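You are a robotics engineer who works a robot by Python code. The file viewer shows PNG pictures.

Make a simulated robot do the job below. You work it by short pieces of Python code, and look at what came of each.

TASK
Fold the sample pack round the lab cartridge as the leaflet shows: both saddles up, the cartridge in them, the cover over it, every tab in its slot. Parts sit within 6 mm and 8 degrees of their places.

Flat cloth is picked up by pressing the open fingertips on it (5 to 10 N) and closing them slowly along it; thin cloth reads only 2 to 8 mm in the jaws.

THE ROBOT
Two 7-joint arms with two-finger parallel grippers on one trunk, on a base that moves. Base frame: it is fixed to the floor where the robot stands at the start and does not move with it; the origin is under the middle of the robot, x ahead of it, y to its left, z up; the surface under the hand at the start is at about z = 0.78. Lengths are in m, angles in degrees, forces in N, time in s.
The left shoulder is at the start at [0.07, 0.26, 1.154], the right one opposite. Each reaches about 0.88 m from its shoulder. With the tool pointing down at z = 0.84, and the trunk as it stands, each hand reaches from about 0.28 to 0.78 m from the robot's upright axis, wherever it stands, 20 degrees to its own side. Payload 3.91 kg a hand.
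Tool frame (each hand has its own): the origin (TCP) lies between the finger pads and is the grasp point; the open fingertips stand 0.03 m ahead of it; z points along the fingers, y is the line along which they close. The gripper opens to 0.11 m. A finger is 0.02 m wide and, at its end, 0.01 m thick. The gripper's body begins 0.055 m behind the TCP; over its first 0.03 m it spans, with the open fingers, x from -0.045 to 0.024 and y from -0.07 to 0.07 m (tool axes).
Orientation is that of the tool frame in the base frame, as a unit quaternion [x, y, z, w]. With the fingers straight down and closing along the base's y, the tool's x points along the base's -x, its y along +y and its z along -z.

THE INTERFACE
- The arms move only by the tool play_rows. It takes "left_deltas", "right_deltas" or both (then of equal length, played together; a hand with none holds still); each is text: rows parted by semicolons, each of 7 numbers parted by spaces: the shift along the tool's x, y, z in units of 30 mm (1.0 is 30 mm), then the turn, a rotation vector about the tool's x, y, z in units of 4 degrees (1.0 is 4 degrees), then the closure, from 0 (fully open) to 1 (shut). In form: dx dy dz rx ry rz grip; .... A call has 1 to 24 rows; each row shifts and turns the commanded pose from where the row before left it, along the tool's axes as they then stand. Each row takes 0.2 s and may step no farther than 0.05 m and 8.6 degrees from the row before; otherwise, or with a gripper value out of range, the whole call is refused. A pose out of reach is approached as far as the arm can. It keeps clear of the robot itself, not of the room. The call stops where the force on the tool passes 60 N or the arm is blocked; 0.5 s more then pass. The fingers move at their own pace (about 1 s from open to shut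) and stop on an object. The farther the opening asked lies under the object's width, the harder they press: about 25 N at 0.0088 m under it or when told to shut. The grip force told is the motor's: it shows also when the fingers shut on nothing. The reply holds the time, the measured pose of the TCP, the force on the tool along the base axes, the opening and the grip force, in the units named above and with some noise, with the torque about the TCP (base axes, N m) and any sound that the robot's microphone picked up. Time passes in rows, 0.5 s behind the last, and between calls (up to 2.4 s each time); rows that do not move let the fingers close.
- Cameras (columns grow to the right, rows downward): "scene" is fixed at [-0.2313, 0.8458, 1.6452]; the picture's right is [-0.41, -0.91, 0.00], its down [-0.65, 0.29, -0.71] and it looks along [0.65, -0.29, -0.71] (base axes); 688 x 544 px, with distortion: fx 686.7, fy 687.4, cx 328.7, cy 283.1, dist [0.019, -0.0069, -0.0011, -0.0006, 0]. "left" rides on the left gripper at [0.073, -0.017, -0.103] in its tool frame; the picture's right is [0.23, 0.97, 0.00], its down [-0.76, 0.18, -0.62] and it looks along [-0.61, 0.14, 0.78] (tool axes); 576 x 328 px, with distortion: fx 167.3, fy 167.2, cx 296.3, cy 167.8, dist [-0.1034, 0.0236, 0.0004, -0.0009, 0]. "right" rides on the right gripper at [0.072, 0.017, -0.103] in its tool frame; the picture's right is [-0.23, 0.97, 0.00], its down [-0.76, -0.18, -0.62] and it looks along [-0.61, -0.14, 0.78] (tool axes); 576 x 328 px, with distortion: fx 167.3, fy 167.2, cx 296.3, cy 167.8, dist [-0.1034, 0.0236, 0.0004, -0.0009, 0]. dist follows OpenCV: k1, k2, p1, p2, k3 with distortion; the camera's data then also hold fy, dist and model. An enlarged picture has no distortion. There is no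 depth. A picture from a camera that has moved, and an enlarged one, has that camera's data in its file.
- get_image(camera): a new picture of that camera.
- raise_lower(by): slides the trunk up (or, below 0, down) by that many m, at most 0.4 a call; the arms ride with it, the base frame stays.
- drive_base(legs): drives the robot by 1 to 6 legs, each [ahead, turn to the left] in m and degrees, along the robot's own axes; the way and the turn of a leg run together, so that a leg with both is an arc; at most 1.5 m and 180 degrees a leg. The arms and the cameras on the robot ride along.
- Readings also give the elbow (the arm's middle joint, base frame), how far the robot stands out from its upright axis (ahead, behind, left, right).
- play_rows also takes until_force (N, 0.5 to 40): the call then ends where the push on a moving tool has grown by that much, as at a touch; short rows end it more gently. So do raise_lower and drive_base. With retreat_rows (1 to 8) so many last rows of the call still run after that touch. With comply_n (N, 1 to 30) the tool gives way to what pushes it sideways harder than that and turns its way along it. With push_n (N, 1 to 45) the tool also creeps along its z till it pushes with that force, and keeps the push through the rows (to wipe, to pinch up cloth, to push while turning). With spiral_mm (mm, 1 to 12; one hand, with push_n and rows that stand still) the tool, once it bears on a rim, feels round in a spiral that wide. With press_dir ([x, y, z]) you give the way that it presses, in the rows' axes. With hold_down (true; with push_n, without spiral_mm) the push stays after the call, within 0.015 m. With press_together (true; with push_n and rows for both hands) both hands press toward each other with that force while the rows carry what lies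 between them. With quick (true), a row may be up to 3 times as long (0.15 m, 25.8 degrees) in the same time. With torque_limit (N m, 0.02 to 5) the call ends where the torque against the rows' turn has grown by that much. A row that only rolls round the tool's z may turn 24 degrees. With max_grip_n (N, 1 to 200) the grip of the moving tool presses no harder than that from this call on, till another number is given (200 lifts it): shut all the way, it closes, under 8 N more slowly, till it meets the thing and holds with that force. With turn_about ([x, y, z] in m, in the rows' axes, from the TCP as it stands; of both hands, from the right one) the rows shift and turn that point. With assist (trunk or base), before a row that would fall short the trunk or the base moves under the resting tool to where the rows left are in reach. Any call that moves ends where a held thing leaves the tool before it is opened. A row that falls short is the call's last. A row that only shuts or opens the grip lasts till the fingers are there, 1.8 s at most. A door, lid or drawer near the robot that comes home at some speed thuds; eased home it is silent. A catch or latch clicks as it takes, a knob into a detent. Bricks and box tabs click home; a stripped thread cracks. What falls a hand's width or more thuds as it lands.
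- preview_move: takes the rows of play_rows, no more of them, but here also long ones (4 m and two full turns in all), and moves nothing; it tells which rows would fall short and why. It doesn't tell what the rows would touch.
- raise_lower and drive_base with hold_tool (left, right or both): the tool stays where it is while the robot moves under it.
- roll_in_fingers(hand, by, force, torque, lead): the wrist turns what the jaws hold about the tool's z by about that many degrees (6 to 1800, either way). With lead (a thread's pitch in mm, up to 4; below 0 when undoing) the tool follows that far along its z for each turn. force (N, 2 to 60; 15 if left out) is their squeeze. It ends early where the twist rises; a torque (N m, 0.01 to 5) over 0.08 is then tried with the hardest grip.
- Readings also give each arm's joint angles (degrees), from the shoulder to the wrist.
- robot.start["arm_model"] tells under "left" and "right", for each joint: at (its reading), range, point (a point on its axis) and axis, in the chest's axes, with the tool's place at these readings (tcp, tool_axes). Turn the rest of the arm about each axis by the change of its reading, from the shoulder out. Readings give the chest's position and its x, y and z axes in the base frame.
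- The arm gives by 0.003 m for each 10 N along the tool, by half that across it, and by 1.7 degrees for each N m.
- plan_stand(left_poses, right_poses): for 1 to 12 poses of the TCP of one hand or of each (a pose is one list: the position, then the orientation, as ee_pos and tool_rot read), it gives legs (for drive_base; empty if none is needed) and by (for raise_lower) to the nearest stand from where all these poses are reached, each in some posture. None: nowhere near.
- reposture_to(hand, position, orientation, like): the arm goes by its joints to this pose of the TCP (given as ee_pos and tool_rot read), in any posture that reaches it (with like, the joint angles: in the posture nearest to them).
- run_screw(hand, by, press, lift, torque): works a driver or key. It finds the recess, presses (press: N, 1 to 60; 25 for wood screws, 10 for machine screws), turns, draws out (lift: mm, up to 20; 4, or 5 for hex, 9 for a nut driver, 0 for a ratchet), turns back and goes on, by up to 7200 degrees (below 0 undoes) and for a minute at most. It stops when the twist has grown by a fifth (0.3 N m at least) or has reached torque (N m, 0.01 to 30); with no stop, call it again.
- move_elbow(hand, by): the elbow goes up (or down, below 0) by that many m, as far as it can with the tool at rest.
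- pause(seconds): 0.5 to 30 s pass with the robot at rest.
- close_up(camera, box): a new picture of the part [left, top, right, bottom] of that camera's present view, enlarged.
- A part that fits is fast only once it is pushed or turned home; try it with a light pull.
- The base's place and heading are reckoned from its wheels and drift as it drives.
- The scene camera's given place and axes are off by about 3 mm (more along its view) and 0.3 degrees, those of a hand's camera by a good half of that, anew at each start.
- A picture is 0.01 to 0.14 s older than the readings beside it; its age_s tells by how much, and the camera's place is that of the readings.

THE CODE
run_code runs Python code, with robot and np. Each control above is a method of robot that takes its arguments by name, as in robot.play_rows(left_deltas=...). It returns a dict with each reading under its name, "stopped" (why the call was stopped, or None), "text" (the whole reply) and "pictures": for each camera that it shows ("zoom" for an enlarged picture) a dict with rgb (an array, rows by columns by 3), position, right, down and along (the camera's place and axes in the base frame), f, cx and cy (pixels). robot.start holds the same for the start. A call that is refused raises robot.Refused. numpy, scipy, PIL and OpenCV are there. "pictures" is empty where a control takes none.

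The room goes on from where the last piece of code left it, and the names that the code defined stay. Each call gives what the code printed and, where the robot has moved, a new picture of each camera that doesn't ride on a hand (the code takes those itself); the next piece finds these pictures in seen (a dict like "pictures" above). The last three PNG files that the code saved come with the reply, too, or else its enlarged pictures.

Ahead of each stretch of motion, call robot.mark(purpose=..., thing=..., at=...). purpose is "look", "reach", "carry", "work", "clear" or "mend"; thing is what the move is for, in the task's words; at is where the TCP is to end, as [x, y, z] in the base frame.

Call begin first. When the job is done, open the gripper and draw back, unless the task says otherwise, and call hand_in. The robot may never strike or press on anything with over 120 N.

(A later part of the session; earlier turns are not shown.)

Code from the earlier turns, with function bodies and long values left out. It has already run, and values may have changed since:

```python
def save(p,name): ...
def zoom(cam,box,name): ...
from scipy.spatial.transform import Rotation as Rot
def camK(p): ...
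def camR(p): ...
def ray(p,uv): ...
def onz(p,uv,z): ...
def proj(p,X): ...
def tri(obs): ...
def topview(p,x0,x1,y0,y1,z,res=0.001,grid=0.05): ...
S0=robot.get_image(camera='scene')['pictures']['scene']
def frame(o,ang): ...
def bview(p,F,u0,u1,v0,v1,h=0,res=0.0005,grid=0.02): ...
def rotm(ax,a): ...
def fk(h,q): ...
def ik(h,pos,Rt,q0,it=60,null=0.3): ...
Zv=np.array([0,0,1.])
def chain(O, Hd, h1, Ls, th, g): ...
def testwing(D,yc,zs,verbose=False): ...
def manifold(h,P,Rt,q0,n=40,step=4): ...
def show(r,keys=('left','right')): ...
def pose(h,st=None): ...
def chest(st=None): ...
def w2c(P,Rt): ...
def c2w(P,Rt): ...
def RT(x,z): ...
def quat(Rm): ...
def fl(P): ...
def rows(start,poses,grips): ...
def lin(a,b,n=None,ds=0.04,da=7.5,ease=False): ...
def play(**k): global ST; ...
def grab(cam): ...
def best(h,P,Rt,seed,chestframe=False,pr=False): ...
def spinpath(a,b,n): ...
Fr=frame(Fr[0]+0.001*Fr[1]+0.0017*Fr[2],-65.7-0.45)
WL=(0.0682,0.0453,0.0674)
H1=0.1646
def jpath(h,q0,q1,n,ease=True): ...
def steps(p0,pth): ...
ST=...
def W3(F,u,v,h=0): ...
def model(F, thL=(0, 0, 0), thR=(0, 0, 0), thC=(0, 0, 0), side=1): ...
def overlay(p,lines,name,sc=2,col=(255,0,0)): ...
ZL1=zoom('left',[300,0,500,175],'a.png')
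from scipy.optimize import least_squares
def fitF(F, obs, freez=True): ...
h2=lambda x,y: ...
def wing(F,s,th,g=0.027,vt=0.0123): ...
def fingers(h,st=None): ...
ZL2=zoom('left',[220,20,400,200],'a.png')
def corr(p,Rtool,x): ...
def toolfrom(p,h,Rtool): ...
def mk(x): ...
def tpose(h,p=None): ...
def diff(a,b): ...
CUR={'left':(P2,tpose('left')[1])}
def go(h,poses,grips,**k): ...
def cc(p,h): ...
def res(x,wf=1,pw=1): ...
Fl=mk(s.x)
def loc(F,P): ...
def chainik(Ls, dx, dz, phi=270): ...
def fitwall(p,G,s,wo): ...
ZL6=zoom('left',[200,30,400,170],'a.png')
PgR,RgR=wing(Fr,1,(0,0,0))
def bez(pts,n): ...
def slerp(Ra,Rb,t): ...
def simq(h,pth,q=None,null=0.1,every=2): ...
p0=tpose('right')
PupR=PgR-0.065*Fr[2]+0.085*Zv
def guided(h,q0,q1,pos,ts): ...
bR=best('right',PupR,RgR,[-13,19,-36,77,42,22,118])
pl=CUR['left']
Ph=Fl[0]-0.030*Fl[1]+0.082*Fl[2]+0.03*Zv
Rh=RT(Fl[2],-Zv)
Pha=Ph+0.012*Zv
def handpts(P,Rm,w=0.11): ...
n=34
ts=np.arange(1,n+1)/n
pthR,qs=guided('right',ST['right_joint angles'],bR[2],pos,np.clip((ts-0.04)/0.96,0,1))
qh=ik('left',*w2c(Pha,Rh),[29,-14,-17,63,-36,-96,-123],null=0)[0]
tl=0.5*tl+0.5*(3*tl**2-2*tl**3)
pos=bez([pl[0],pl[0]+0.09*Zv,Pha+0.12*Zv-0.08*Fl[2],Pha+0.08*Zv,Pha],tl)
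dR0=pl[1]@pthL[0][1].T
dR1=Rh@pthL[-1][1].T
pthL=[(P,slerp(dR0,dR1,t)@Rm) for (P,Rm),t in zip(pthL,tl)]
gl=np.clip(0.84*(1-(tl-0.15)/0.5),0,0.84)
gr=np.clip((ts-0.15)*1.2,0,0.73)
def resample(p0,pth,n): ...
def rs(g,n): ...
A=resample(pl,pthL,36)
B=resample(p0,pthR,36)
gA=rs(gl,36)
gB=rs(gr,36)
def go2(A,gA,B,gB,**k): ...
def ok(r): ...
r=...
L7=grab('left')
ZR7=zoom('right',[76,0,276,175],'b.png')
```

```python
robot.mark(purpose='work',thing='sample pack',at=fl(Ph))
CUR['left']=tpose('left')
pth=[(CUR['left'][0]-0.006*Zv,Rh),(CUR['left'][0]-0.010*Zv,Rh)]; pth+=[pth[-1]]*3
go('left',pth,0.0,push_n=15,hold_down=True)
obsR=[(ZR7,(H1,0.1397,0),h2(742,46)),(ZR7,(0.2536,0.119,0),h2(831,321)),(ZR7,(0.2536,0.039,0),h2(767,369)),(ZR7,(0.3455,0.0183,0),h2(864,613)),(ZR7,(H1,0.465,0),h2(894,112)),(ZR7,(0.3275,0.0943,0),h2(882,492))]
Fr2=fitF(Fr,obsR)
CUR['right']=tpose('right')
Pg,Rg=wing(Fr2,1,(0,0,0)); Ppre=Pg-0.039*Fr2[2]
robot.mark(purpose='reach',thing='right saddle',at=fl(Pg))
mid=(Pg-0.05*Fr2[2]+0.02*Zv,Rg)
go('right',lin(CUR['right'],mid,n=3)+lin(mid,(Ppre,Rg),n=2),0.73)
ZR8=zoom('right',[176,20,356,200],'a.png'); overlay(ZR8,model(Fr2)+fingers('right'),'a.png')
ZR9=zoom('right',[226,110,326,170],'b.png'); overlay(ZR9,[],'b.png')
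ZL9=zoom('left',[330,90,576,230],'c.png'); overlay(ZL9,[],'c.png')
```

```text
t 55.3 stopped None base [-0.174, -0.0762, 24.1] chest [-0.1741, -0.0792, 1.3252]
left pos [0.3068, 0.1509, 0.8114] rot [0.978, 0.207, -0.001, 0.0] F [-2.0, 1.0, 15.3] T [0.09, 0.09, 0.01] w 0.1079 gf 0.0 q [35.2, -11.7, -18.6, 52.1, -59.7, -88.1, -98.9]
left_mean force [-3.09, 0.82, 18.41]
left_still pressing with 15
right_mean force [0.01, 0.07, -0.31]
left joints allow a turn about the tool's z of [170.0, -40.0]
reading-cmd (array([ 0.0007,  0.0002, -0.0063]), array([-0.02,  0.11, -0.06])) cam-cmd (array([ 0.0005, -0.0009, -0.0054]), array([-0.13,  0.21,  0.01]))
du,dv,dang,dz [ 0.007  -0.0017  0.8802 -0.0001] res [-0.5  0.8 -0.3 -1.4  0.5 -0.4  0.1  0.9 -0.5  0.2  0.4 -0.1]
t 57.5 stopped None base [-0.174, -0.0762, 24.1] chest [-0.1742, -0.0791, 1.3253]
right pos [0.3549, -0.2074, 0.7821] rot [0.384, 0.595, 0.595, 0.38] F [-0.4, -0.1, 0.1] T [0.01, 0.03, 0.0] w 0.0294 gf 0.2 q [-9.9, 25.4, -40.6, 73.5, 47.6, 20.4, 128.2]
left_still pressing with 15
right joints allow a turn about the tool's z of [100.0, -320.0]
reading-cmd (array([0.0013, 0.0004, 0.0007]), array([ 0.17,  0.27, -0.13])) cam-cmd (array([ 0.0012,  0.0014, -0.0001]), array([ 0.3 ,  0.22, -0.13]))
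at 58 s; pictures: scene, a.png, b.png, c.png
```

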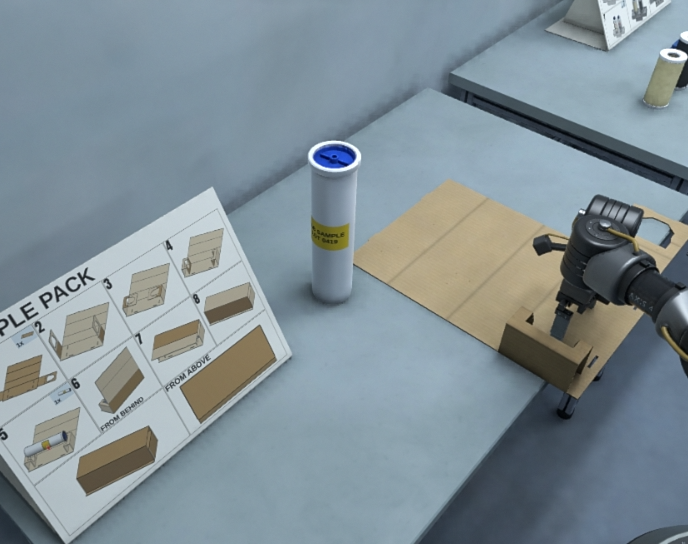

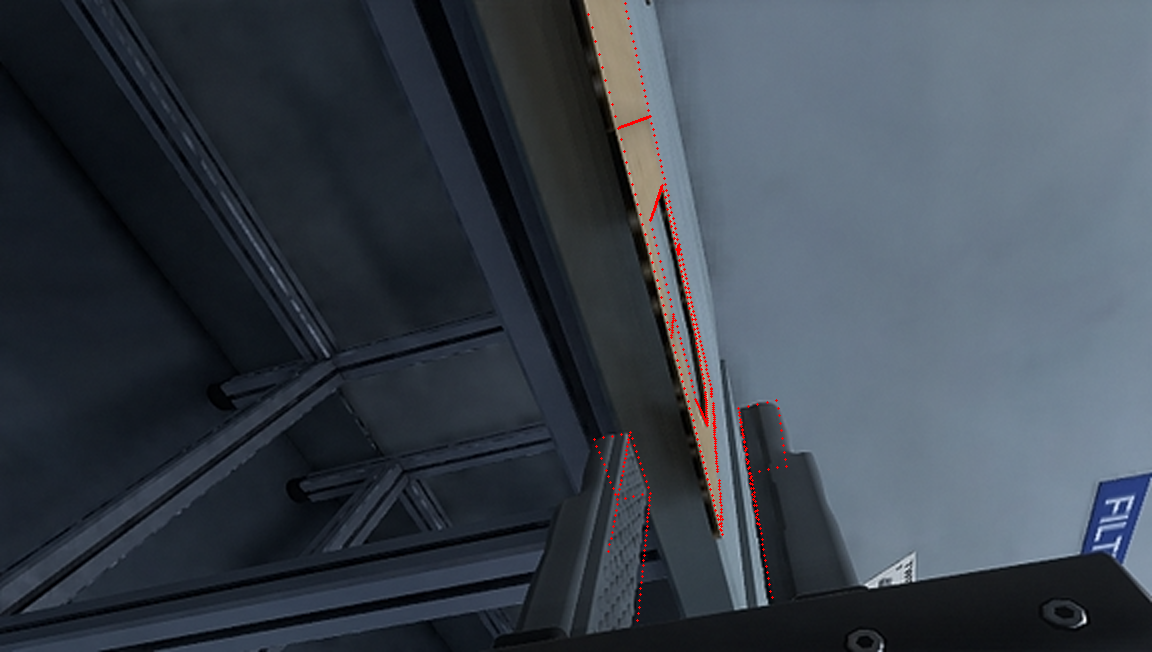

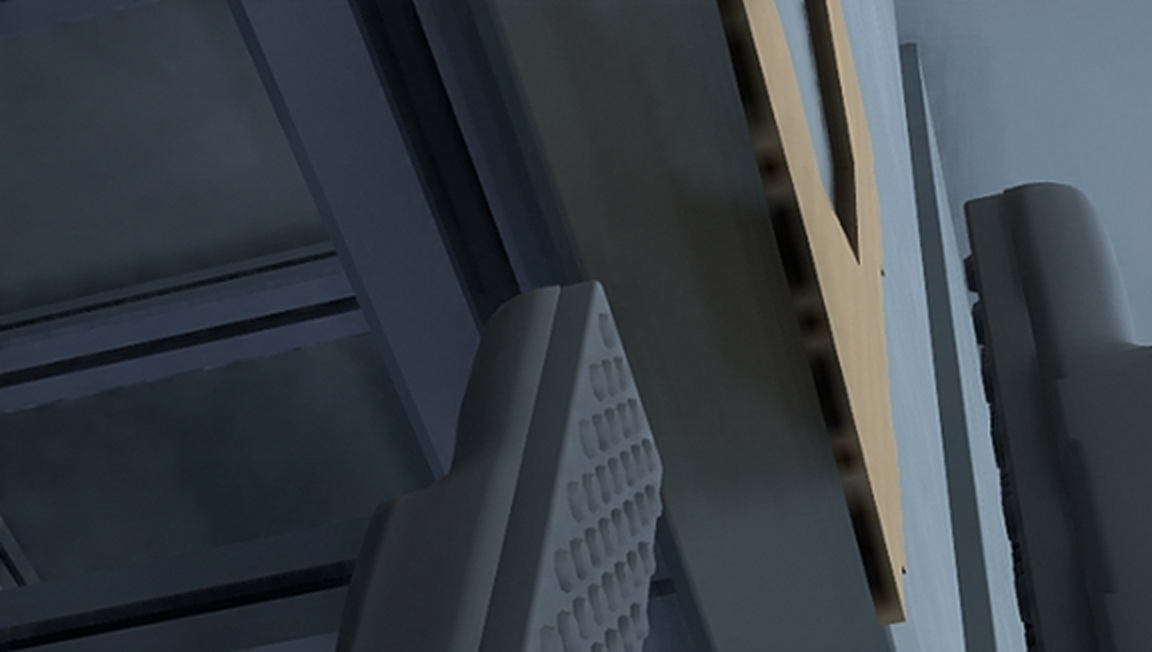

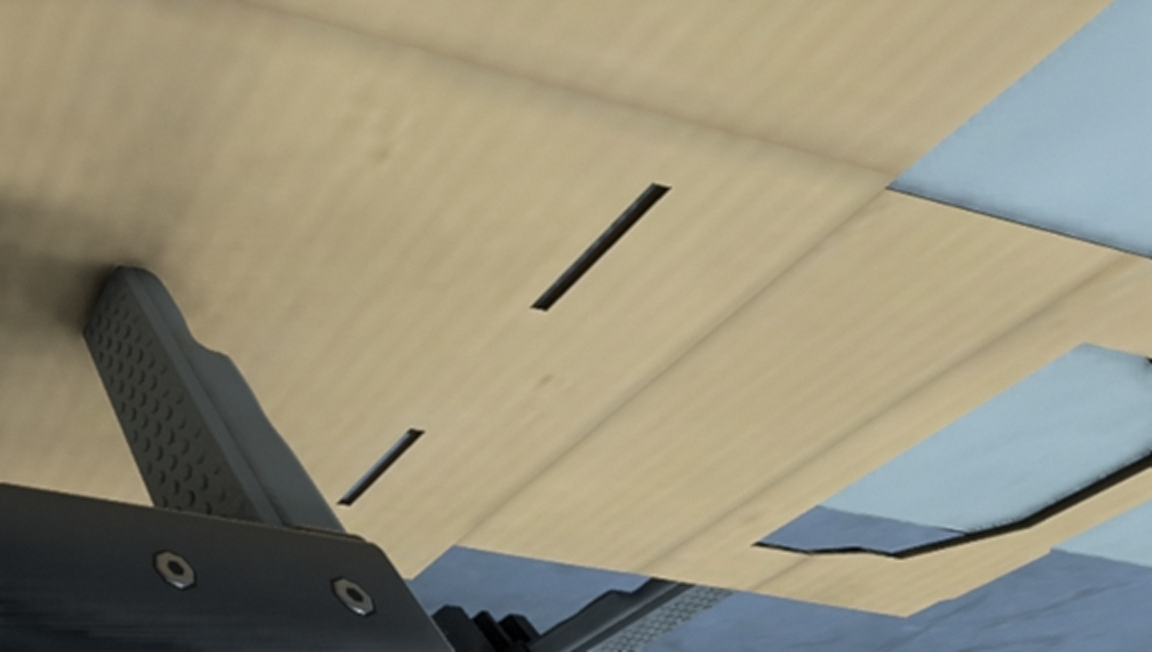

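```python
obsR2=obsR+[(ZR9,(0.3455,0.0183,0),h2(904,620)),(ZR8,(0.2328,0.0183,0),h2(613,129))]
Fr2=fitF(Fr2,obsR2)
g_r,vt_r=0.029,0.0165
Pg,Rg=wing(Fr2,1,(0,0,0),g_r,vt_r); print(Pg)
CUR['right']=tpose('right')
robot.mark(purpose='reach',thing='right saddle',at=fl(Pg))
pth=[(Pg-0.027*Fr2[2],Rg),(Pg-0.009*Fr2[2],Rg),(Pg,Rg),(Pg,Rg)]
r=go('right',pth,[0.8,0.85,0.85,1.0])
ZR10=zoom('right',[176,20,356,200],'a.png'); overlay(ZR10,model(Fr2),'a.png')
if ok(r) and 0.001<r['right_width']<0.005 and np.linalg.norm(r['right_ft_force'])<6:
    robot.mark(purpose='work',thing='right saddle',at=fl(wing(Fr2,1,(90,90,90),g_r,vt_r)[0]))
    ths=[(t*1.15,t,t*0.85) for t in np.r_[1,3,np.linspace(5.5,57,20)]]
    pth=[wing(Fr2,1,t,g_r,vt_r) for t in ths]; print(steps(CUR['right'],pth))
    go('right',pth,1.0); th=ths[-1]
    ZR11=zoom('right',[276,50,446,200],'b.png'); overlay(ZR11,model(Fr2,thL=(90,90,90),thR=th),'b.png')
```

```text
du,dv,dang,dz [ 0.0001 -0.0019 -0.056  -0.0001] res [-1.4  0.8 -0.9 -0.6 -0.6  0.7 -0.5  2.7 -0.6  0.6 -0.   1.1  0.3 -1.3  1.5 -0.1]
[ 0.3917 -0.1925  0.7813]
t 59.1 stopped None base [-0.174, -0.0762, 24.1] chest [-0.1745, -0.079, 1.3253]
right pos [0.3911, -0.1938, 0.782] rot [0.379, 0.596, 0.597, 0.381] F [0.2, -1.4, 3.7] T [-0.03, -0.1, 0.12] w 0.0025 gf 25.0 q [-4.6, 24.7, -41.2, 68.9, 45.6, 19.8, 129.5]
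left_still pressing with 15
right joints allow a turn about the tool's z of [110.0, -330.0]
reading-cmd (array([-0.0006, -0.0013,  0.0007]), array([-0.02, -0.18,  0.33])) cam-cmd (array([-0.0012, -0.0004,  0.0002]), array([-0.06, -0.23,  0.41]))
(np.float64(0.012379980758642871), np.float64(8.131578947368446))
t 63.9 stopped None base [-0.174, -0.0762, 24.1] chest [-0.1742, -0.0788, 1.3247]
right pos [0.321, -0.0411, 0.8861] rot [-0.562, 0.429, -0.337, 0.622] F [1.8, 0.0, 0.5] T [0.04, 0.06, -0.24] w 0.0025 gf 25.1 q [5.7, 21.6, -71.2, 94.1, 69.4, -6.8, -63.2]
left_still pressing with 15
right joints allow a turn about the tool's z of [250.0, -110.0]
reading-cmd (array([-0.0009, -0.0006, -0.    ]), array([-0.07, -0.07, -0.48])) cam-cmd (array([-0.0016, -0.0019,  0.0007]), array([-0.1 , -0.03, -0.4 ]))
at 64 s; pictures: scene, a.png, b.png
```

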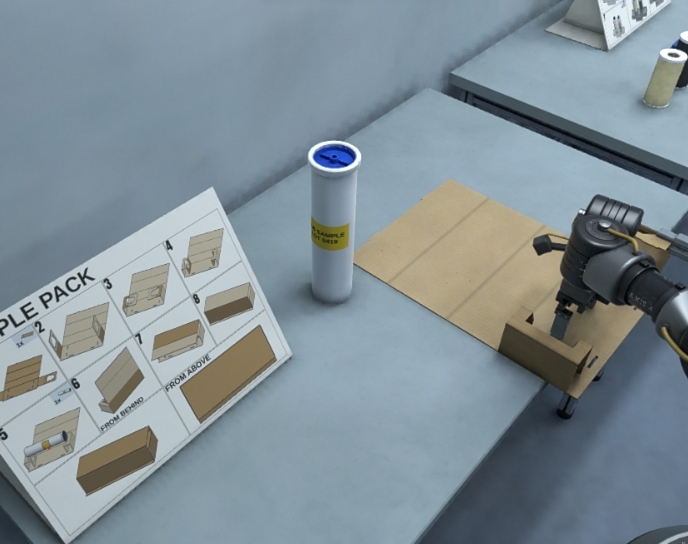

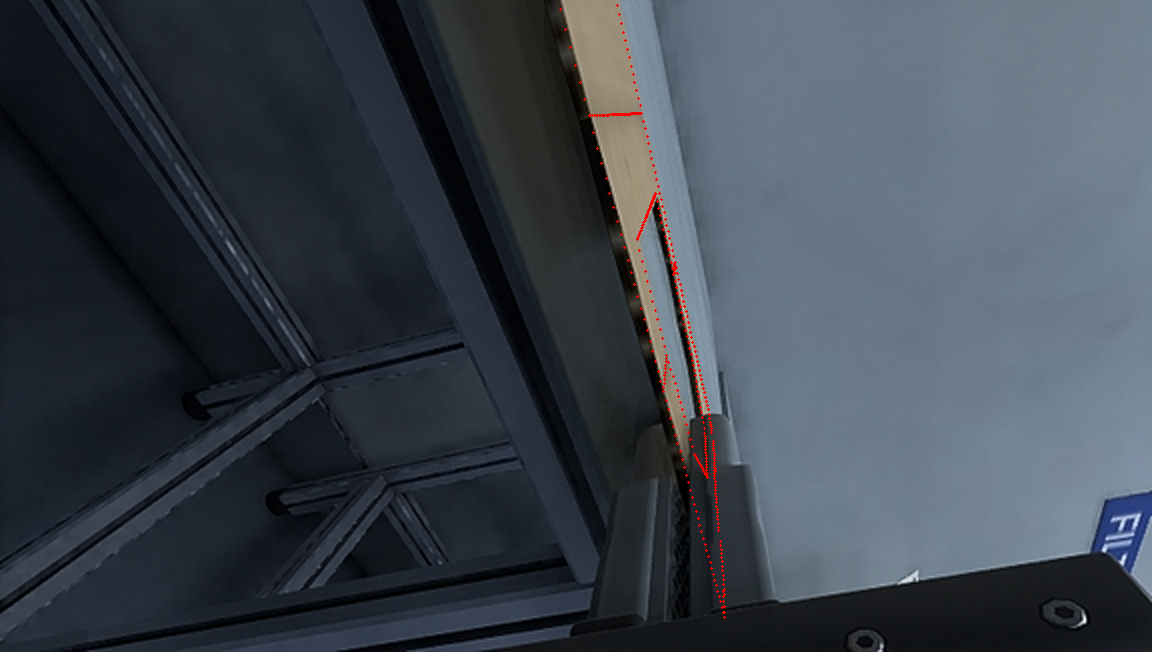

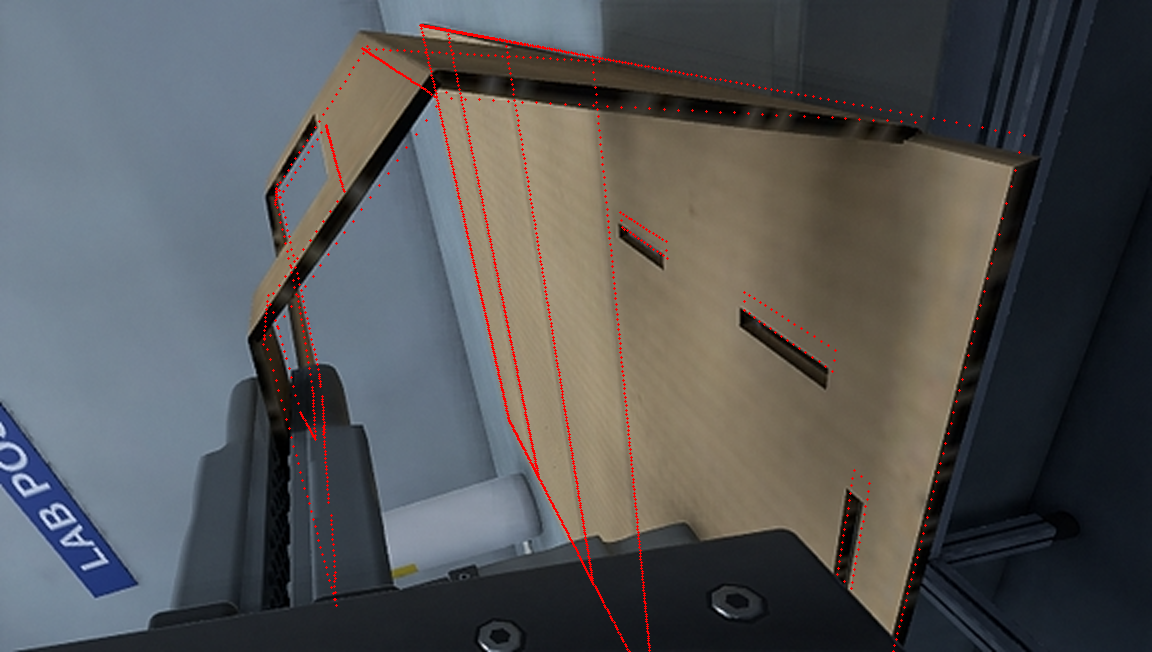

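```python
o11=[(ZR11,(H1,0,0),h2(1012,168)),(ZR11,(0.1176,0.0276,0),h2(827,389)),(ZR11,(0.1222,0.0276,0),h2(829,370)),(ZR11,(0.1222,0.0592,0),h2(740,308)),(ZR11,(0.1176,0.0592,0),h2(740,325)),(ZR11,(0.1176,0.0987,0),h2(664,269)),(ZR11,(0.1222,0.1303,0),h2(619,223)),(ZR11,(0.0995,0.0183,0),h2(846,488)),(ZR11,(H1,0.465,0),h2(421,27))]
G=fitF(Fr2,o11)
d=loc(Fr2,W3(G,0.12,0.04)[0])-[0.12,0.04,0]; print(d)
Fr3=frame(Fr2[0]+0.5*d[0]*Fr2[1]+0.5*d[2]*Zv,np.degrees(np.arctan2(Fr2[1][1],Fr2[1][0]))-0.3)
g_r2=g_r-0.5*d[0]
Tg=tpose('right'); vt_r=loc(Fr3,Tg[0])[1]-0.0005; print(g_r2,vt_r)
CUR['right']=(Tg[0],CUR['right'][1])
thp=chainik(WL,-0.0447-0.0008,0.0689+0.008)
ths=[np.array(th)+(thp-np.array(th))*t for t in np.linspace(0,1,15)[1:]]
off=CUR['right'][0]-wing(Fr3,1,th,g_r2,vt_r)[0]; print(off)
pth=[(wing(Fr3,1,t,g_r2,vt_r)[0]+off*max(0,1-(i+1)/8),wing(Fr3,1,t,g_r2,vt_r)[1]) for i,t in enumerate(ths)]
print(steps(CUR['right'],pth))
pv=robot.preview_move(right_deltas=rows(CUR['right'],pth+[(pth[-1][0]-0.008*Zv,pth[-1][1])],1))['text']; print(pv)
if pv.startswith('every'):
    robot.mark(purpose='work',thing='right saddle',at=fl(pth[-1][0]-0.008*Zv))
    go('right',pth,1.0); th=thp
    ZR12=zoom('right',[176,60,376,200],'a.png'); overlay(ZR12,model(Fr3,thL=(90,90,90),thR=th),'a.png')
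    ZL12=zoom('left',[380,110,490,215],'b.png'); overlay(ZL12,[],'b.png')
```

```text
du,dv,dang,dz [-0.0032 -0.0006 -0.2559  0.0015] res [ 0.3  0.6 -0.2 -0.  -0.  -0.6 -0.1 -0.4 -0.3  0.1 -0.2  0.4 -0.5  0.1  0.7 -0.6 -1.   0.4]
[-0.003  -0.0011  0.0015]
0.030494166881829574 0.014530573233241912
[ 0.0021 -0.0034 -0.0003]
(np.float64(0.006598718866674029), np.float64(7.077781274422204))
every row is in reach
t 67.2 stopped None base [-0.174, -0.0762, 24.1] chest [-0.1749, -0.0802, 1.3252]
right pos [0.3112, -0.0209, 0.8273] rot [0.692, 0.149, 0.69, -0.149] F [3.0, 1.8, 1.0] T [-0.01, 0.1, -0.25] w 0.0025 gf 24.9 q [8.4, 15.1, -77.2, 75.2, 73.3, -4.3, -150.3]
left_still pressing with 15
right joints allow a turn about the tool's z of [340.0, -20.0]
reading-cmd (array([ 0.0009,  0.0006, -0.0012]), array([-0.03,  0.16, -0.04])) cam-cmd (array([ 0.0009,  0.0022, -0.0008]), array([-0.03,  0.17, -0.12]))
at 67 s; pictures: scene, a.png, b.png
```

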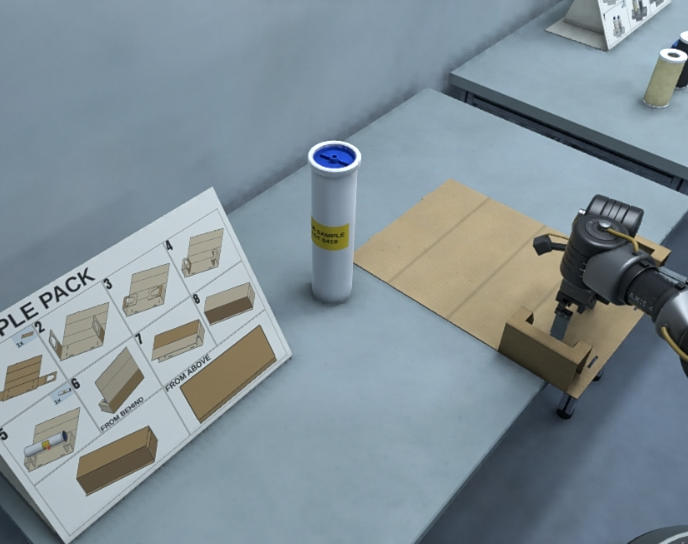

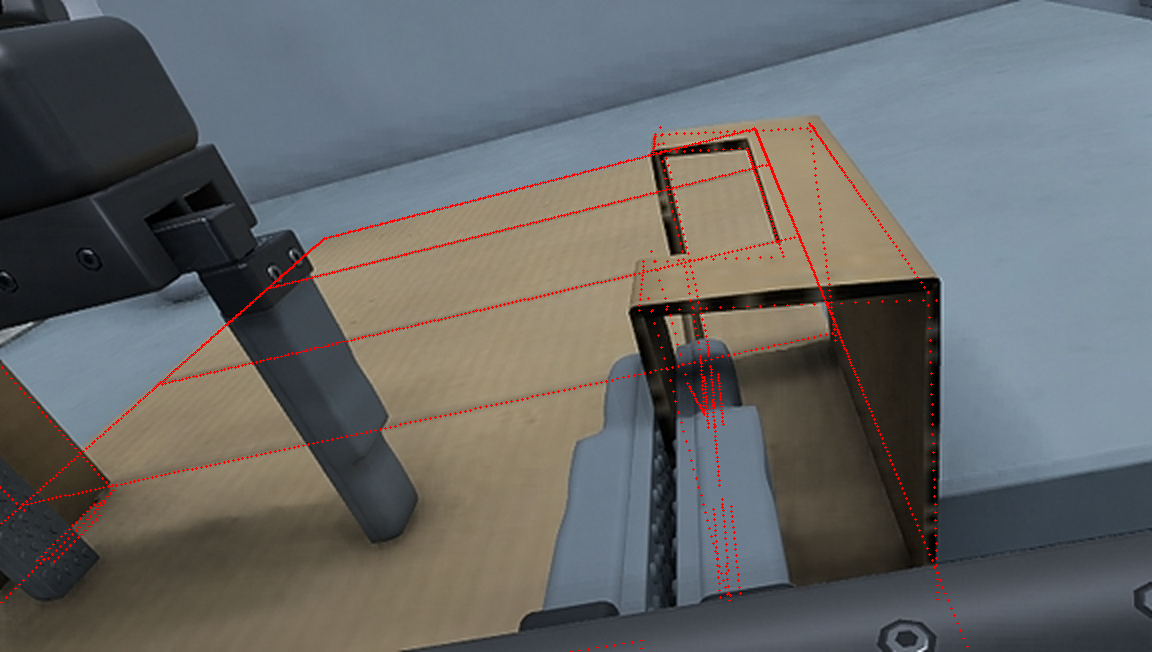

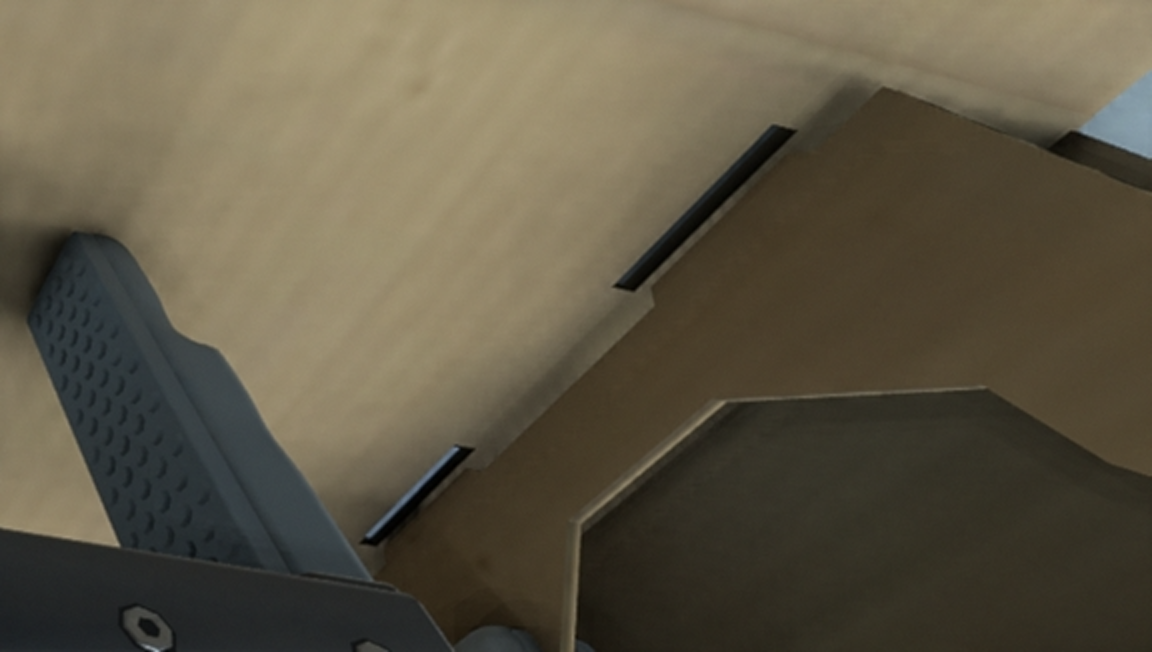

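```python
P,Rm=CUR['right']
pth=[(P-0.0012*i*Zv-0.00035*min(i,2)*Fr3[1],Rm) for i in range(1,11)]
z0=tpose('right')[0][2]
r=go('right',pth,1.0,until_force=7); print('sank',z0-tpose('right')[0][2])
ZL12=zoom('left',[380,110,490,215],'b.png'); overlay(ZL12,[],'b.png')
```

```text
t 69.4 stopped stopped in row 8 (right hand): the force on the tool changed by as much as was asked; the commanded pose now lies on the row's line, as far along as the tool got base [-0.174, -0.0762, 24.1] chest [-0.1753, -0.0799, 1.3252]
right pos [0.3115, -0.0195, 0.8213] rot [0.691, 0.151, 0.692, -0.144] F [1.5, 1.5, 3.2] T [-0.14, 0.05, -0.14] w 0.0025 gf 24.8 q [8.3, 14.3, -76.9, 73.2, 73.2, -3.6, -149.8]
left_still pressing with 15
right joints allow a turn about the tool's z of [330.0, -20.0]
heard click, click
stopped in row 8 (right hand) the force on the tool changed by as much as was asked; the commanded pose now lies on the row's line, as far along as the tool got
reading-cmd (array([0.0015, 0.0014, 0.0048]), array([-0.54, -0.2 , -0.29])) cam-cmd (array([0.0009, 0.0013, 0.0068]), array([-0.49, -0.28, -0.19]))
sank 0.004378623399826198
at 69 s; pictures: scene, b.png
```

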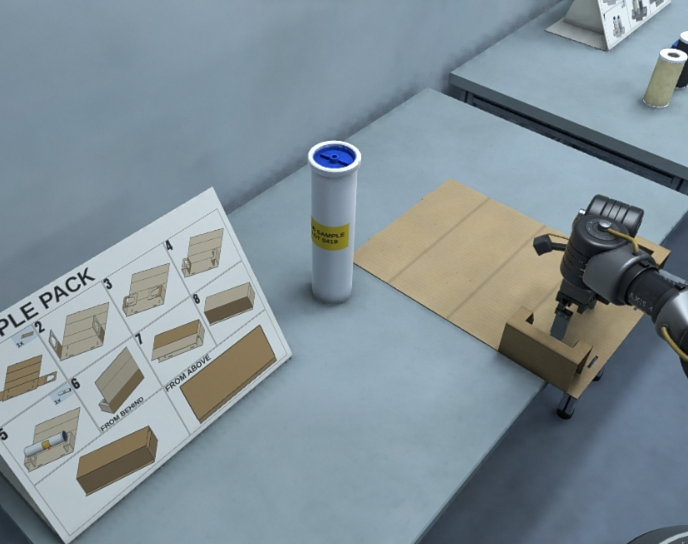

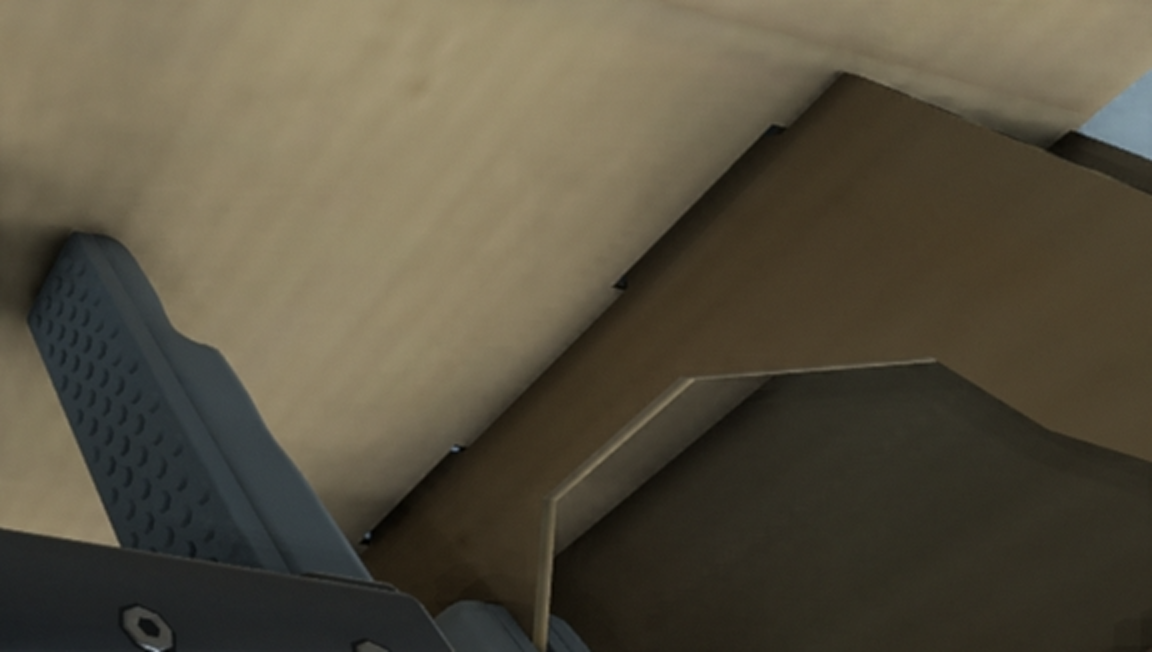

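```python
P=tpose('right')[0]; Rm=CUR['right'][1]; CUR['right']=(P,Rm)
park=P-0.10*Fr3[2]+0.14*Fr3[1]+0.04*Zv
robot.mark(purpose='clear',thing='right saddle',at=fl(park))
pth=[(P,Rm),(P-0.012*Fr3[2],Rm),(P-0.036*Fr3[2],Rm)]+[(x,Rm) for x in bez([P-0.036*Fr3[2],P-0.10*Fr3[2],park-0.05*Fr3[1],park],np.arange(1,8)/7)]
print(robot.preview_move(right_deltas=rows(CUR['right'],pth,0.84))['text'])
go('right',pth,0.84)
R13=grab('right'); overlay(R13,model(Fr3,thL=(90,90,90),thR=(90,90,90)),'a.png')
ZC1=zoom('scene',[285,130,385,209],'b.png'); ZC2=zoom('scene',[285,235,385,314],'c.png')
```

```text
every row is in reach
t 72.1 stopped None base [-0.174, -0.0762, 24.1] chest [-0.175, -0.0803, 1.3248]
right pos [0.2775, -0.1916, 0.8627] rot [0.691, 0.15, 0.69, -0.153] F [0.0, -0.1, 0.1] T [-0.03, 0.0, 0.0] w 0.0175 gf 0.0 q [-11.7, 35.9, -63.1, 99.7, 68.2, 6.2, -152.6]
left_still pressing with 15
right joints allow a turn about the tool's z of [340.0, -20.0]
reading-cmd (array([-0.0001, -0.0032, -0.0006]), array([0.22, 0.13, 0.38])) cam-cmd (array([-0.0012, -0.0022,  0.0008]), array([0.27, 0.02, 0.35]))
at 72 s; pictures: scene, a.png, b.png, c.png
```

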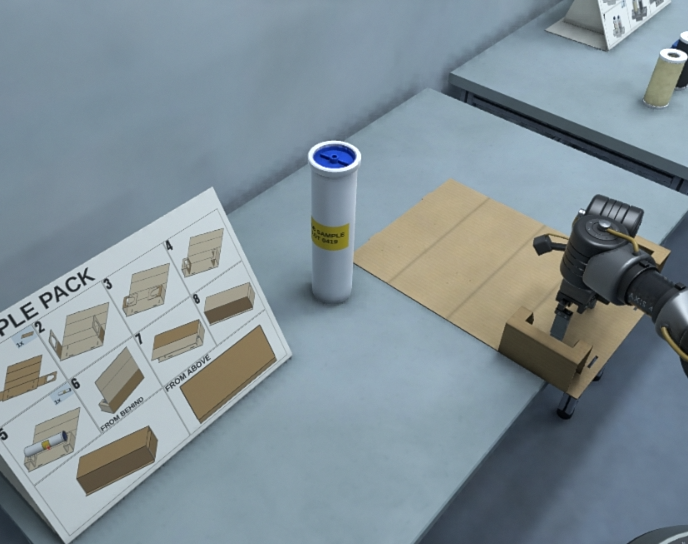

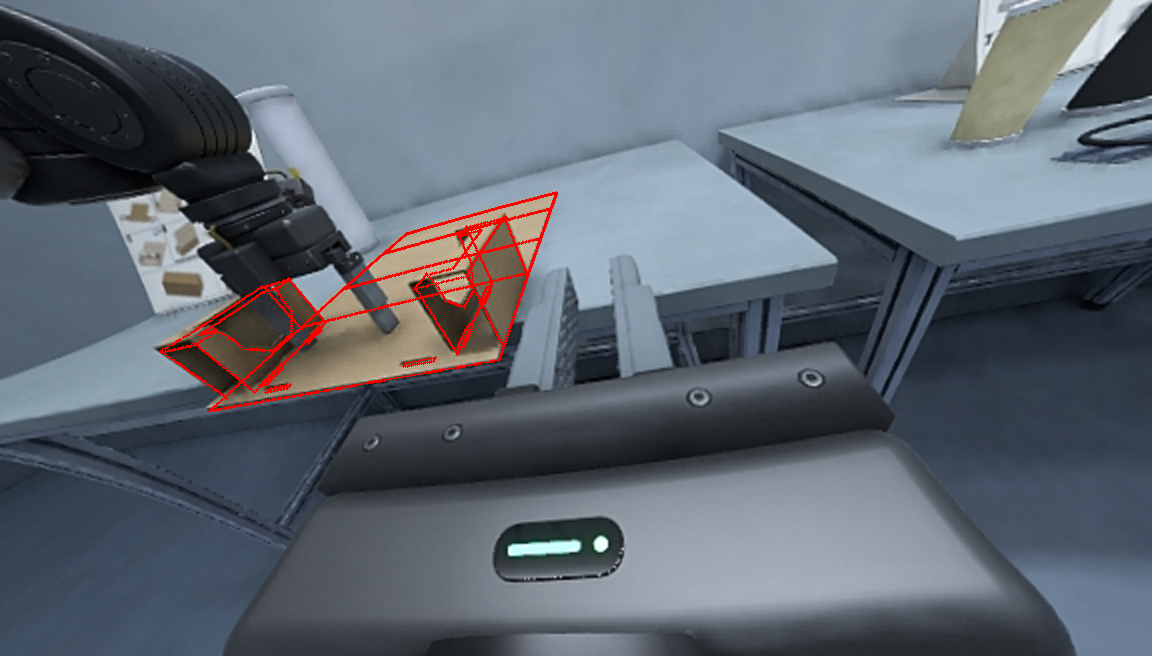

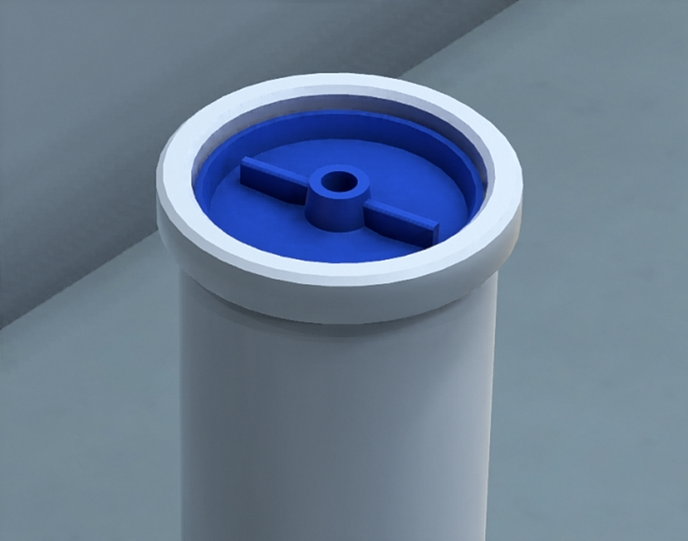

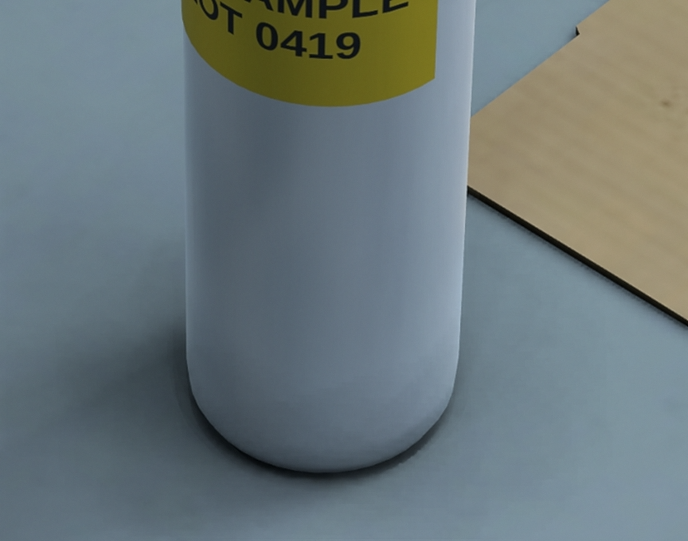

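```python
def sil(p,uv,c):
    v=ray(p,uv)[0][:2]; v/=np.linalg.norm(v); d=c-p['position'][:2]; return v[0]*d[1]-v[1]*d[0]
# scene: radius from the outlines, place from the foot
def fsc(x):
    c=x[:2]; r=[]
    for p,uv,s,rr in [(ZC1,(181,300),-1,2),(ZC1,(183,520),-1,2),(ZC1,(496,300),1,2),(ZC1,(491,520),1,2),(ZC2,(184,100),-1,2),(ZC2,(187,330),-1,2),(ZC2,(471,100),1,2),(ZC2,(461,330),1,2),(ZC1,(156,200),-1,3),(ZC1,(523,200),1,3)]:
        r.append(sil(p,uv,c)-s*x[rr])
    P=onz(ZC2,(322,472),0.783)[0]; r.append(np.linalg.norm(P[:2]-c)-(x[2]-0.0025))
    return r
s=least_squares(fsc,[0.535,0.497,0.033,0.037]); print('scene',s.x,(s.fun*1000).round(1)); cS=s.x
v=ray(ZC1,(339,178))[0]; t=np.linalg.norm(cS[:2]-ZC1['position'][:2])/np.linalg.norm(v[:2]); print('top z',(ZC1['position']+t*v)[2])
for p,pts in ((ZL1,[((20,106),1),((300,192),1),((20,216),-1),((290,285),-1)]),(ZL2,[((290,5),1),((530,70),1),((210,90),-1),((510,171),-1)])):
    q=cc(p,'left'); 
    s=least_squares(lambda c:[abs(sil(q,h2(*uv),c))-cS[2] for uv,_ in pts],cS[:2]); print('left',s.x,(s.fun*1000).round(1),w2c(np.r_[s.x,0.92],np.eye(3))[0])
print('scene in robot frame',w2c(np.r_[cS[:2],0.92],np.eye(3))[0])
for P in list(onz(S0,[(292,356),(68,543)],0.78))+[onz(cc(ZL1,'left'),h2(268,437),0.78)[0],onz(cc(ZL6,'left'),h2(117,197),0.78)[0]]: print('leaflet',w2c(P,np.eye(3))[0])
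print('pack',w2c(W3(Fl,0,0.079)[0],np.eye(3))[0],w2c(W3(Fl,-H1,0.465)[0],np.eye(3))[0])
```

```text
scene [0.535  0.4945 0.0346 0.0392] [ 1.1  0.5  0.5  1.1 -1.  -1.6 -1.  -1.5  0.9  0.9 -0. ]
top z 1.0644431840726054
left [0.5549 0.4953] [ 0.6 -0.7  1.7 -1.8] [ 0.9013  0.2255 -0.4062]
left [0.5671 0.5023] [-3.5  3.1  1.7 -2.1] [ 0.9153  0.2268 -0.4062]
scene in robot frame [ 0.8828  0.2328 -0.4061]
leaflet [ 0.8364  0.3848 -0.5461]
leaflet [ 0.8387  0.7984 -0.5461]
leaflet [ 0.8332  0.378  -0.5461]
leaflet [ 0.8445  0.3815 -0.5461]
pack [ 0.5294 -0.0168 -0.5425] [ 0.9162  0.1461 -0.5431]
at 72 s; pictures: none, as the robot has not moved
```

```python
c0,Rc0=chest(); Xr,Yr=Rc0[:,0].copy(),Rc0[:,1].copy(); Xr[2]=Yr[2]=0
def rob(x,y,z): return np.r_[(c0+x*Xr+y*Yr)[:2],z]
Pcart=rob(0.881,0.225,0.921); Rcart=RT(-Zv,Xr)
Ppc=Pcart-0.125*Xr+0.19*Zv
bC=best('left',Ppc,Rcart,[20,20,-10,90,10,-20,0]); print(bC)
print(best('left',Pcart+0.19*Zv,Rcart,[40,20,-10,50,10,-20,0]))
CUR['left']=tpose('left'); pl=CUR['left']
n=30; ts=np.arange(1,n+1)/n
pos=bez([pl[0],pl[0]+0.17*Zv,pl[0]+0.2*Zv+0.03*Xr,Ppc-0.12*Xr,Ppc],ts)
tt=np.clip((ts-0.13)/0.87,0,1)
qa=ik('left',*w2c(pos[3],pl[1]),ST['left_joint angles'],null=0)[0]
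pthL,qs=guided('left',qa,bC[2],pos,tt)
dR0=pl[1]@pthL[3][1].T; dR1=Rcart@pthL[-1][1].T
pthL=[(P,slerp(dR0,dR1,t)@Rm if t>0 else pl[1]) for (P,Rm),t in zip(pthL,tt)]
print(steps(pl,pthL))
def sadclr(F,pts):
    la=np.array([loc(F,p) for p in pts]); la[:,0]=-np.abs(la[:,0])
    return np.linalg.norm(np.maximum(0,np.maximum([-0.167,0.018,0]-la,la-[-0.118,0.14,0.07])),axis=1).min()
print([round(sadclr(Fl,handpts(*p))*1000) for p in pthL])
q=simq('left',pthL,every=3)
print(robot.preview_move(left_deltas=rows(pl,pthL[1::2]+[(Pcart+0.19*Zv,Rcart)],0))['text'])
Ppl=W3(Fl,0,0.079,0.0525)[0]; Rpl=RT(-Fl[1],-Zv)
print(best('left',Ppl,Rpl,[32,-12,-17,57,-52,-91,-10]));print(best('left',Ppl+0.09*Zv,Rpl,[32,-12,-17,57,-52,-91,-10]))
```

```text
(7, np.float64(49.97157211138069), array([ 44.8465,  26.9716, -59.85  ,  85.7071,  33.651 , -35.4702,  38.787 ]), array([ 0.3273,  0.4079, -0.2365]))
(18, np.float64(39.190359101016355), array([ 71.2274,  16.1904, -99.3359,  42.9476,  23.9585, -27.8425,  87.9033]), array([ 0.4204,  0.3363, -0.1242]))
(np.float64(0.02176473220854712), np.float64(11.67488097828064))
[20, 20, 20, 20, 27, 38, 47, 56, 63, 70, 76, 82, 88, 95, 102, 109, 117, 126, 136, 147, 161, 175, 185, 182, 179, 176, 174, 173, 169, 166]
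2 [  33.  -19.   -1.   63.  -65. -107. -105.] 0.0 4 [ 0.29  0.13 -0.28] [ 0.535  0.014 -0.453]
5 [  26.  -19.   -7.   83.  -49. -108. -101.] 0.0 4 [ 0.26  0.13 -0.31] [ 0.541  0.019 -0.405]
8 [  23.  -13.  -16.   96.  -34. -103.  -86.] 0.0 10 [ 0.24  0.17 -0.32] [ 0.551  0.031 -0.365]
11 [ 22.  -6. -22. 106. -23. -95. -70.] 0.0 17 [ 0.24  0.21 -0.34] [ 0.565  0.052 -0.332]
14 [ 22.   2. -25. 111. -14. -86. -54.] 0.0 25 [ 0.24  0.26 -0.34] [ 0.584  0.08  -0.302]
17 [ 22.   7. -25. 113.  -6. -75. -43.] 0.0 30 [ 0.24  0.29 -0.34] [ 0.608  0.114 -0.276]
20 [ 20.   6. -18. 112.  -3. -65. -34.] 0.0 29 [ 0.23  0.29 -0.34] [ 0.637  0.151 -0.253]
23 [ 21.   5. -12. 107.  -2. -54. -22.] 0.0 28 [ 0.23  0.28 -0.34] [ 0.671  0.187 -0.234]
26 [ 24.   3.  -9. 100.   1. -41. -10.] 0.0 26 [ 0.25  0.28 -0.33] [ 0.711  0.214 -0.22 ]
29 [ 28.   0.  -8.  88.   8. -26.   1.] 0.0 23 [ 0.28  0.26 -0.32] [ 0.756  0.225 -0.215]
every row is in reach
(33, np.float64(13.115129635607307), array([  68.5182,   -9.8849, -101.4235,   46.9705,  -70.0634,  -10.2894,   56.902 ]), array([ 0.4097,  0.1652, -0.1401]))
(-5, np.float64(3.20460937286596), array([  30.0112,  -17.0625,  -25.6815,   77.6056,   -1.7407, -111.7954,  -58.138 ]), array([ 0.273 ,  0.1363, -0.2958]))
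at 72 s; pictures: scene
```

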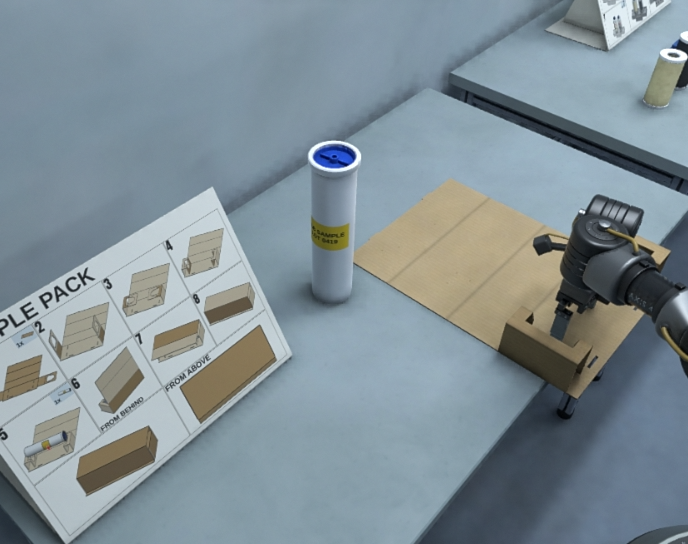

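```python
z=zoom('scene',[18,420,78,467],'a.png')
z=zoom('scene',[48,378,88,410],'b.png')
z=zoom('scene',[300,200,370,262],'c.png')
```

```text
at 72 s; pictures: a.png, b.png, c.png
```

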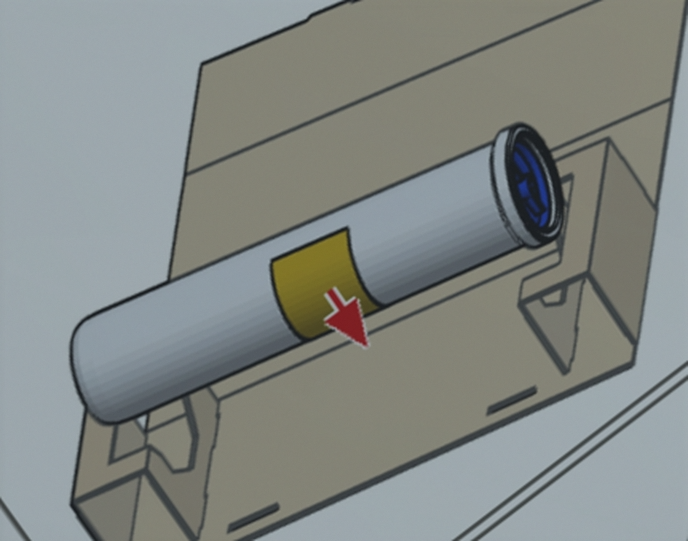

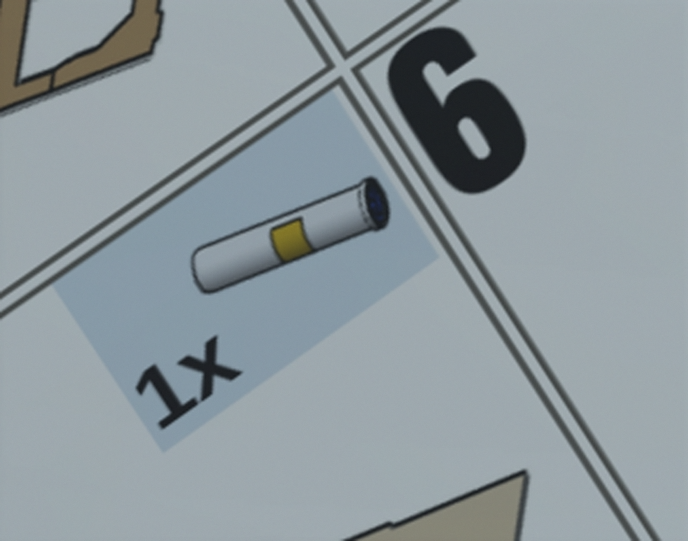

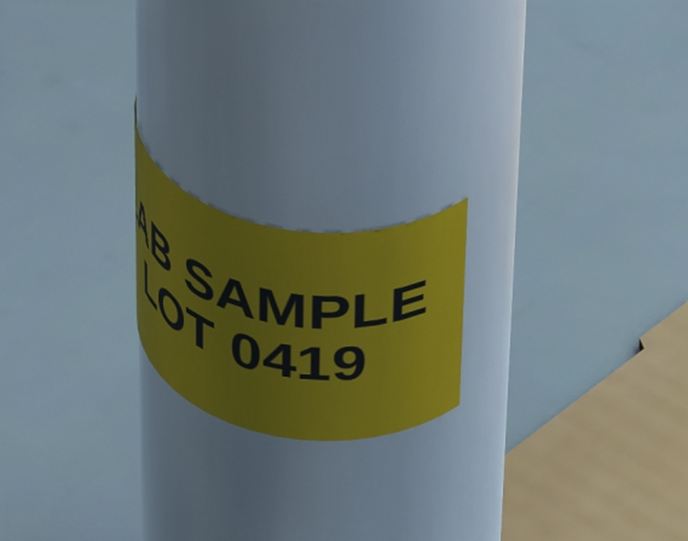

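```python
def even(p0,pth,ds=0.03,da=8.0):
    a=[p0]+list(pth)
    c=np.r_[0,np.cumsum([max(np.linalg.norm(a[i+1][0]-a[i][0])/ds,np.degrees(Rot.from_matrix(a[i][1].T@a[i+1][1]).magnitude())/da) for i in range(len(pth))])]
    n=int(np.ceil(c[-1])); out=[]
    for t in np.interp(np.arange(1,n+1)/n*c[-1],c,np.arange(len(c))):
        i=min(int(t),len(pth)-1); f=t-i
        out.append((a[i][0]+(a[i+1][0]-a[i][0])*f,slerp(a[i][1],a[i+1][1],f)))
    return out
def gomany(h,pth,g,**k):
    if np.isscalar(g): g=[g]*len(pth)
    m=int(np.ceil(len(pth)/24)); idx=np.array_split(np.arange(len(pth)),m)
    for ii in idx:
        r=go(h,[pth[i] for i in ii],[g[i] for i in ii],**k)
        if not ok(r): print('NOT OK'); break
    return r
A=even(pl,pthL); print(len(A),steps(pl,A))
robot.mark(purpose='reach',thing='lab cartridge',at=fl(Pcart))
r=gomany('left',A,0.0)
if ok(r):
    ST=robot.raise_lower(by=-0.19); show(ST)
    L14=grab('left'); overlay(L14,[],'a.png')
```

```text
27 (np.float64(0.02983236013390786), np.float64(7.9557121700912194))
t 77.8 stopped None base [-0.174, -0.0762, 24.1] chest [-0.173, -0.0787, 1.3263]
left pos [0.3224, 0.2229, 1.0099] rot [0.574, 0.732, 0.277, 0.241] F [-0.4, 0.1, -0.3] T [0.02, 0.02, -0.01] w 0.1079 gf 0.2 q [79.2, 19.3, -96.3, 107.0, -65.3, -53.2, 66.4]
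left joints allow a turn about the tool's z of [260.0, -120.0]
reading-cmd (array([-0.0015, -0.0007, -0.0065]), array([-0.15, -0.05,  0.64])) cam-cmd (array([-0.0001, -0.001 , -0.0069]), array([-0.14, -0.07,  0.52]))
t 80.8 stopped None base [-0.174, -0.0762, 24.1] chest [-0.1735, -0.0789, 1.3232]
left pos [0.4213, 0.4348, 1.106] rot [-0.152, 0.692, 0.151, 0.69] F [0.0, -1.1, 0.5] T [0.02, 0.03, 0.0] w 0.1079 gf 0.1 q [65.5, 32.5, -98.8, 85.1, 45.0, -47.2, 62.5]
left joints allow a turn about the tool's z of [270.0, -180.0]
reading-cmd (array([-0.0009, -0.0003, -0.005 ]), array([-0.11,  0.14,  0.51])) cam-cmd (array([-0.0026,  0.0003, -0.0044]), array([-0.01,  0.09,  0.43]))
t 83.7 stopped None base [-0.174, -0.0762, 24.1] chest [-0.1732, -0.0782, 1.1358]
left pos [0.4193, 0.4348, 0.9151] rot [-0.151, 0.692, 0.151, 0.69] F [0.9, 1.0, -0.5] T [0.0, 0.01, -0.01] w 0.1079 gf 0.0 q [66.0, 32.3, -99.9, 84.7, 45.2, -47.4, 63.2]
right pos [0.2791, -0.1906, 0.6723] rot [0.691, 0.15, 0.69, -0.152] F [-0.4, -0.5, -0.2] T [0.01, 0.03, 0.02] w 0.0175 gf 0.2 q [-11.8, 35.7, -62.9, 99.2, 68.1, 6.4, -152.4]
at 84 s; pictures: scene, a.png
```

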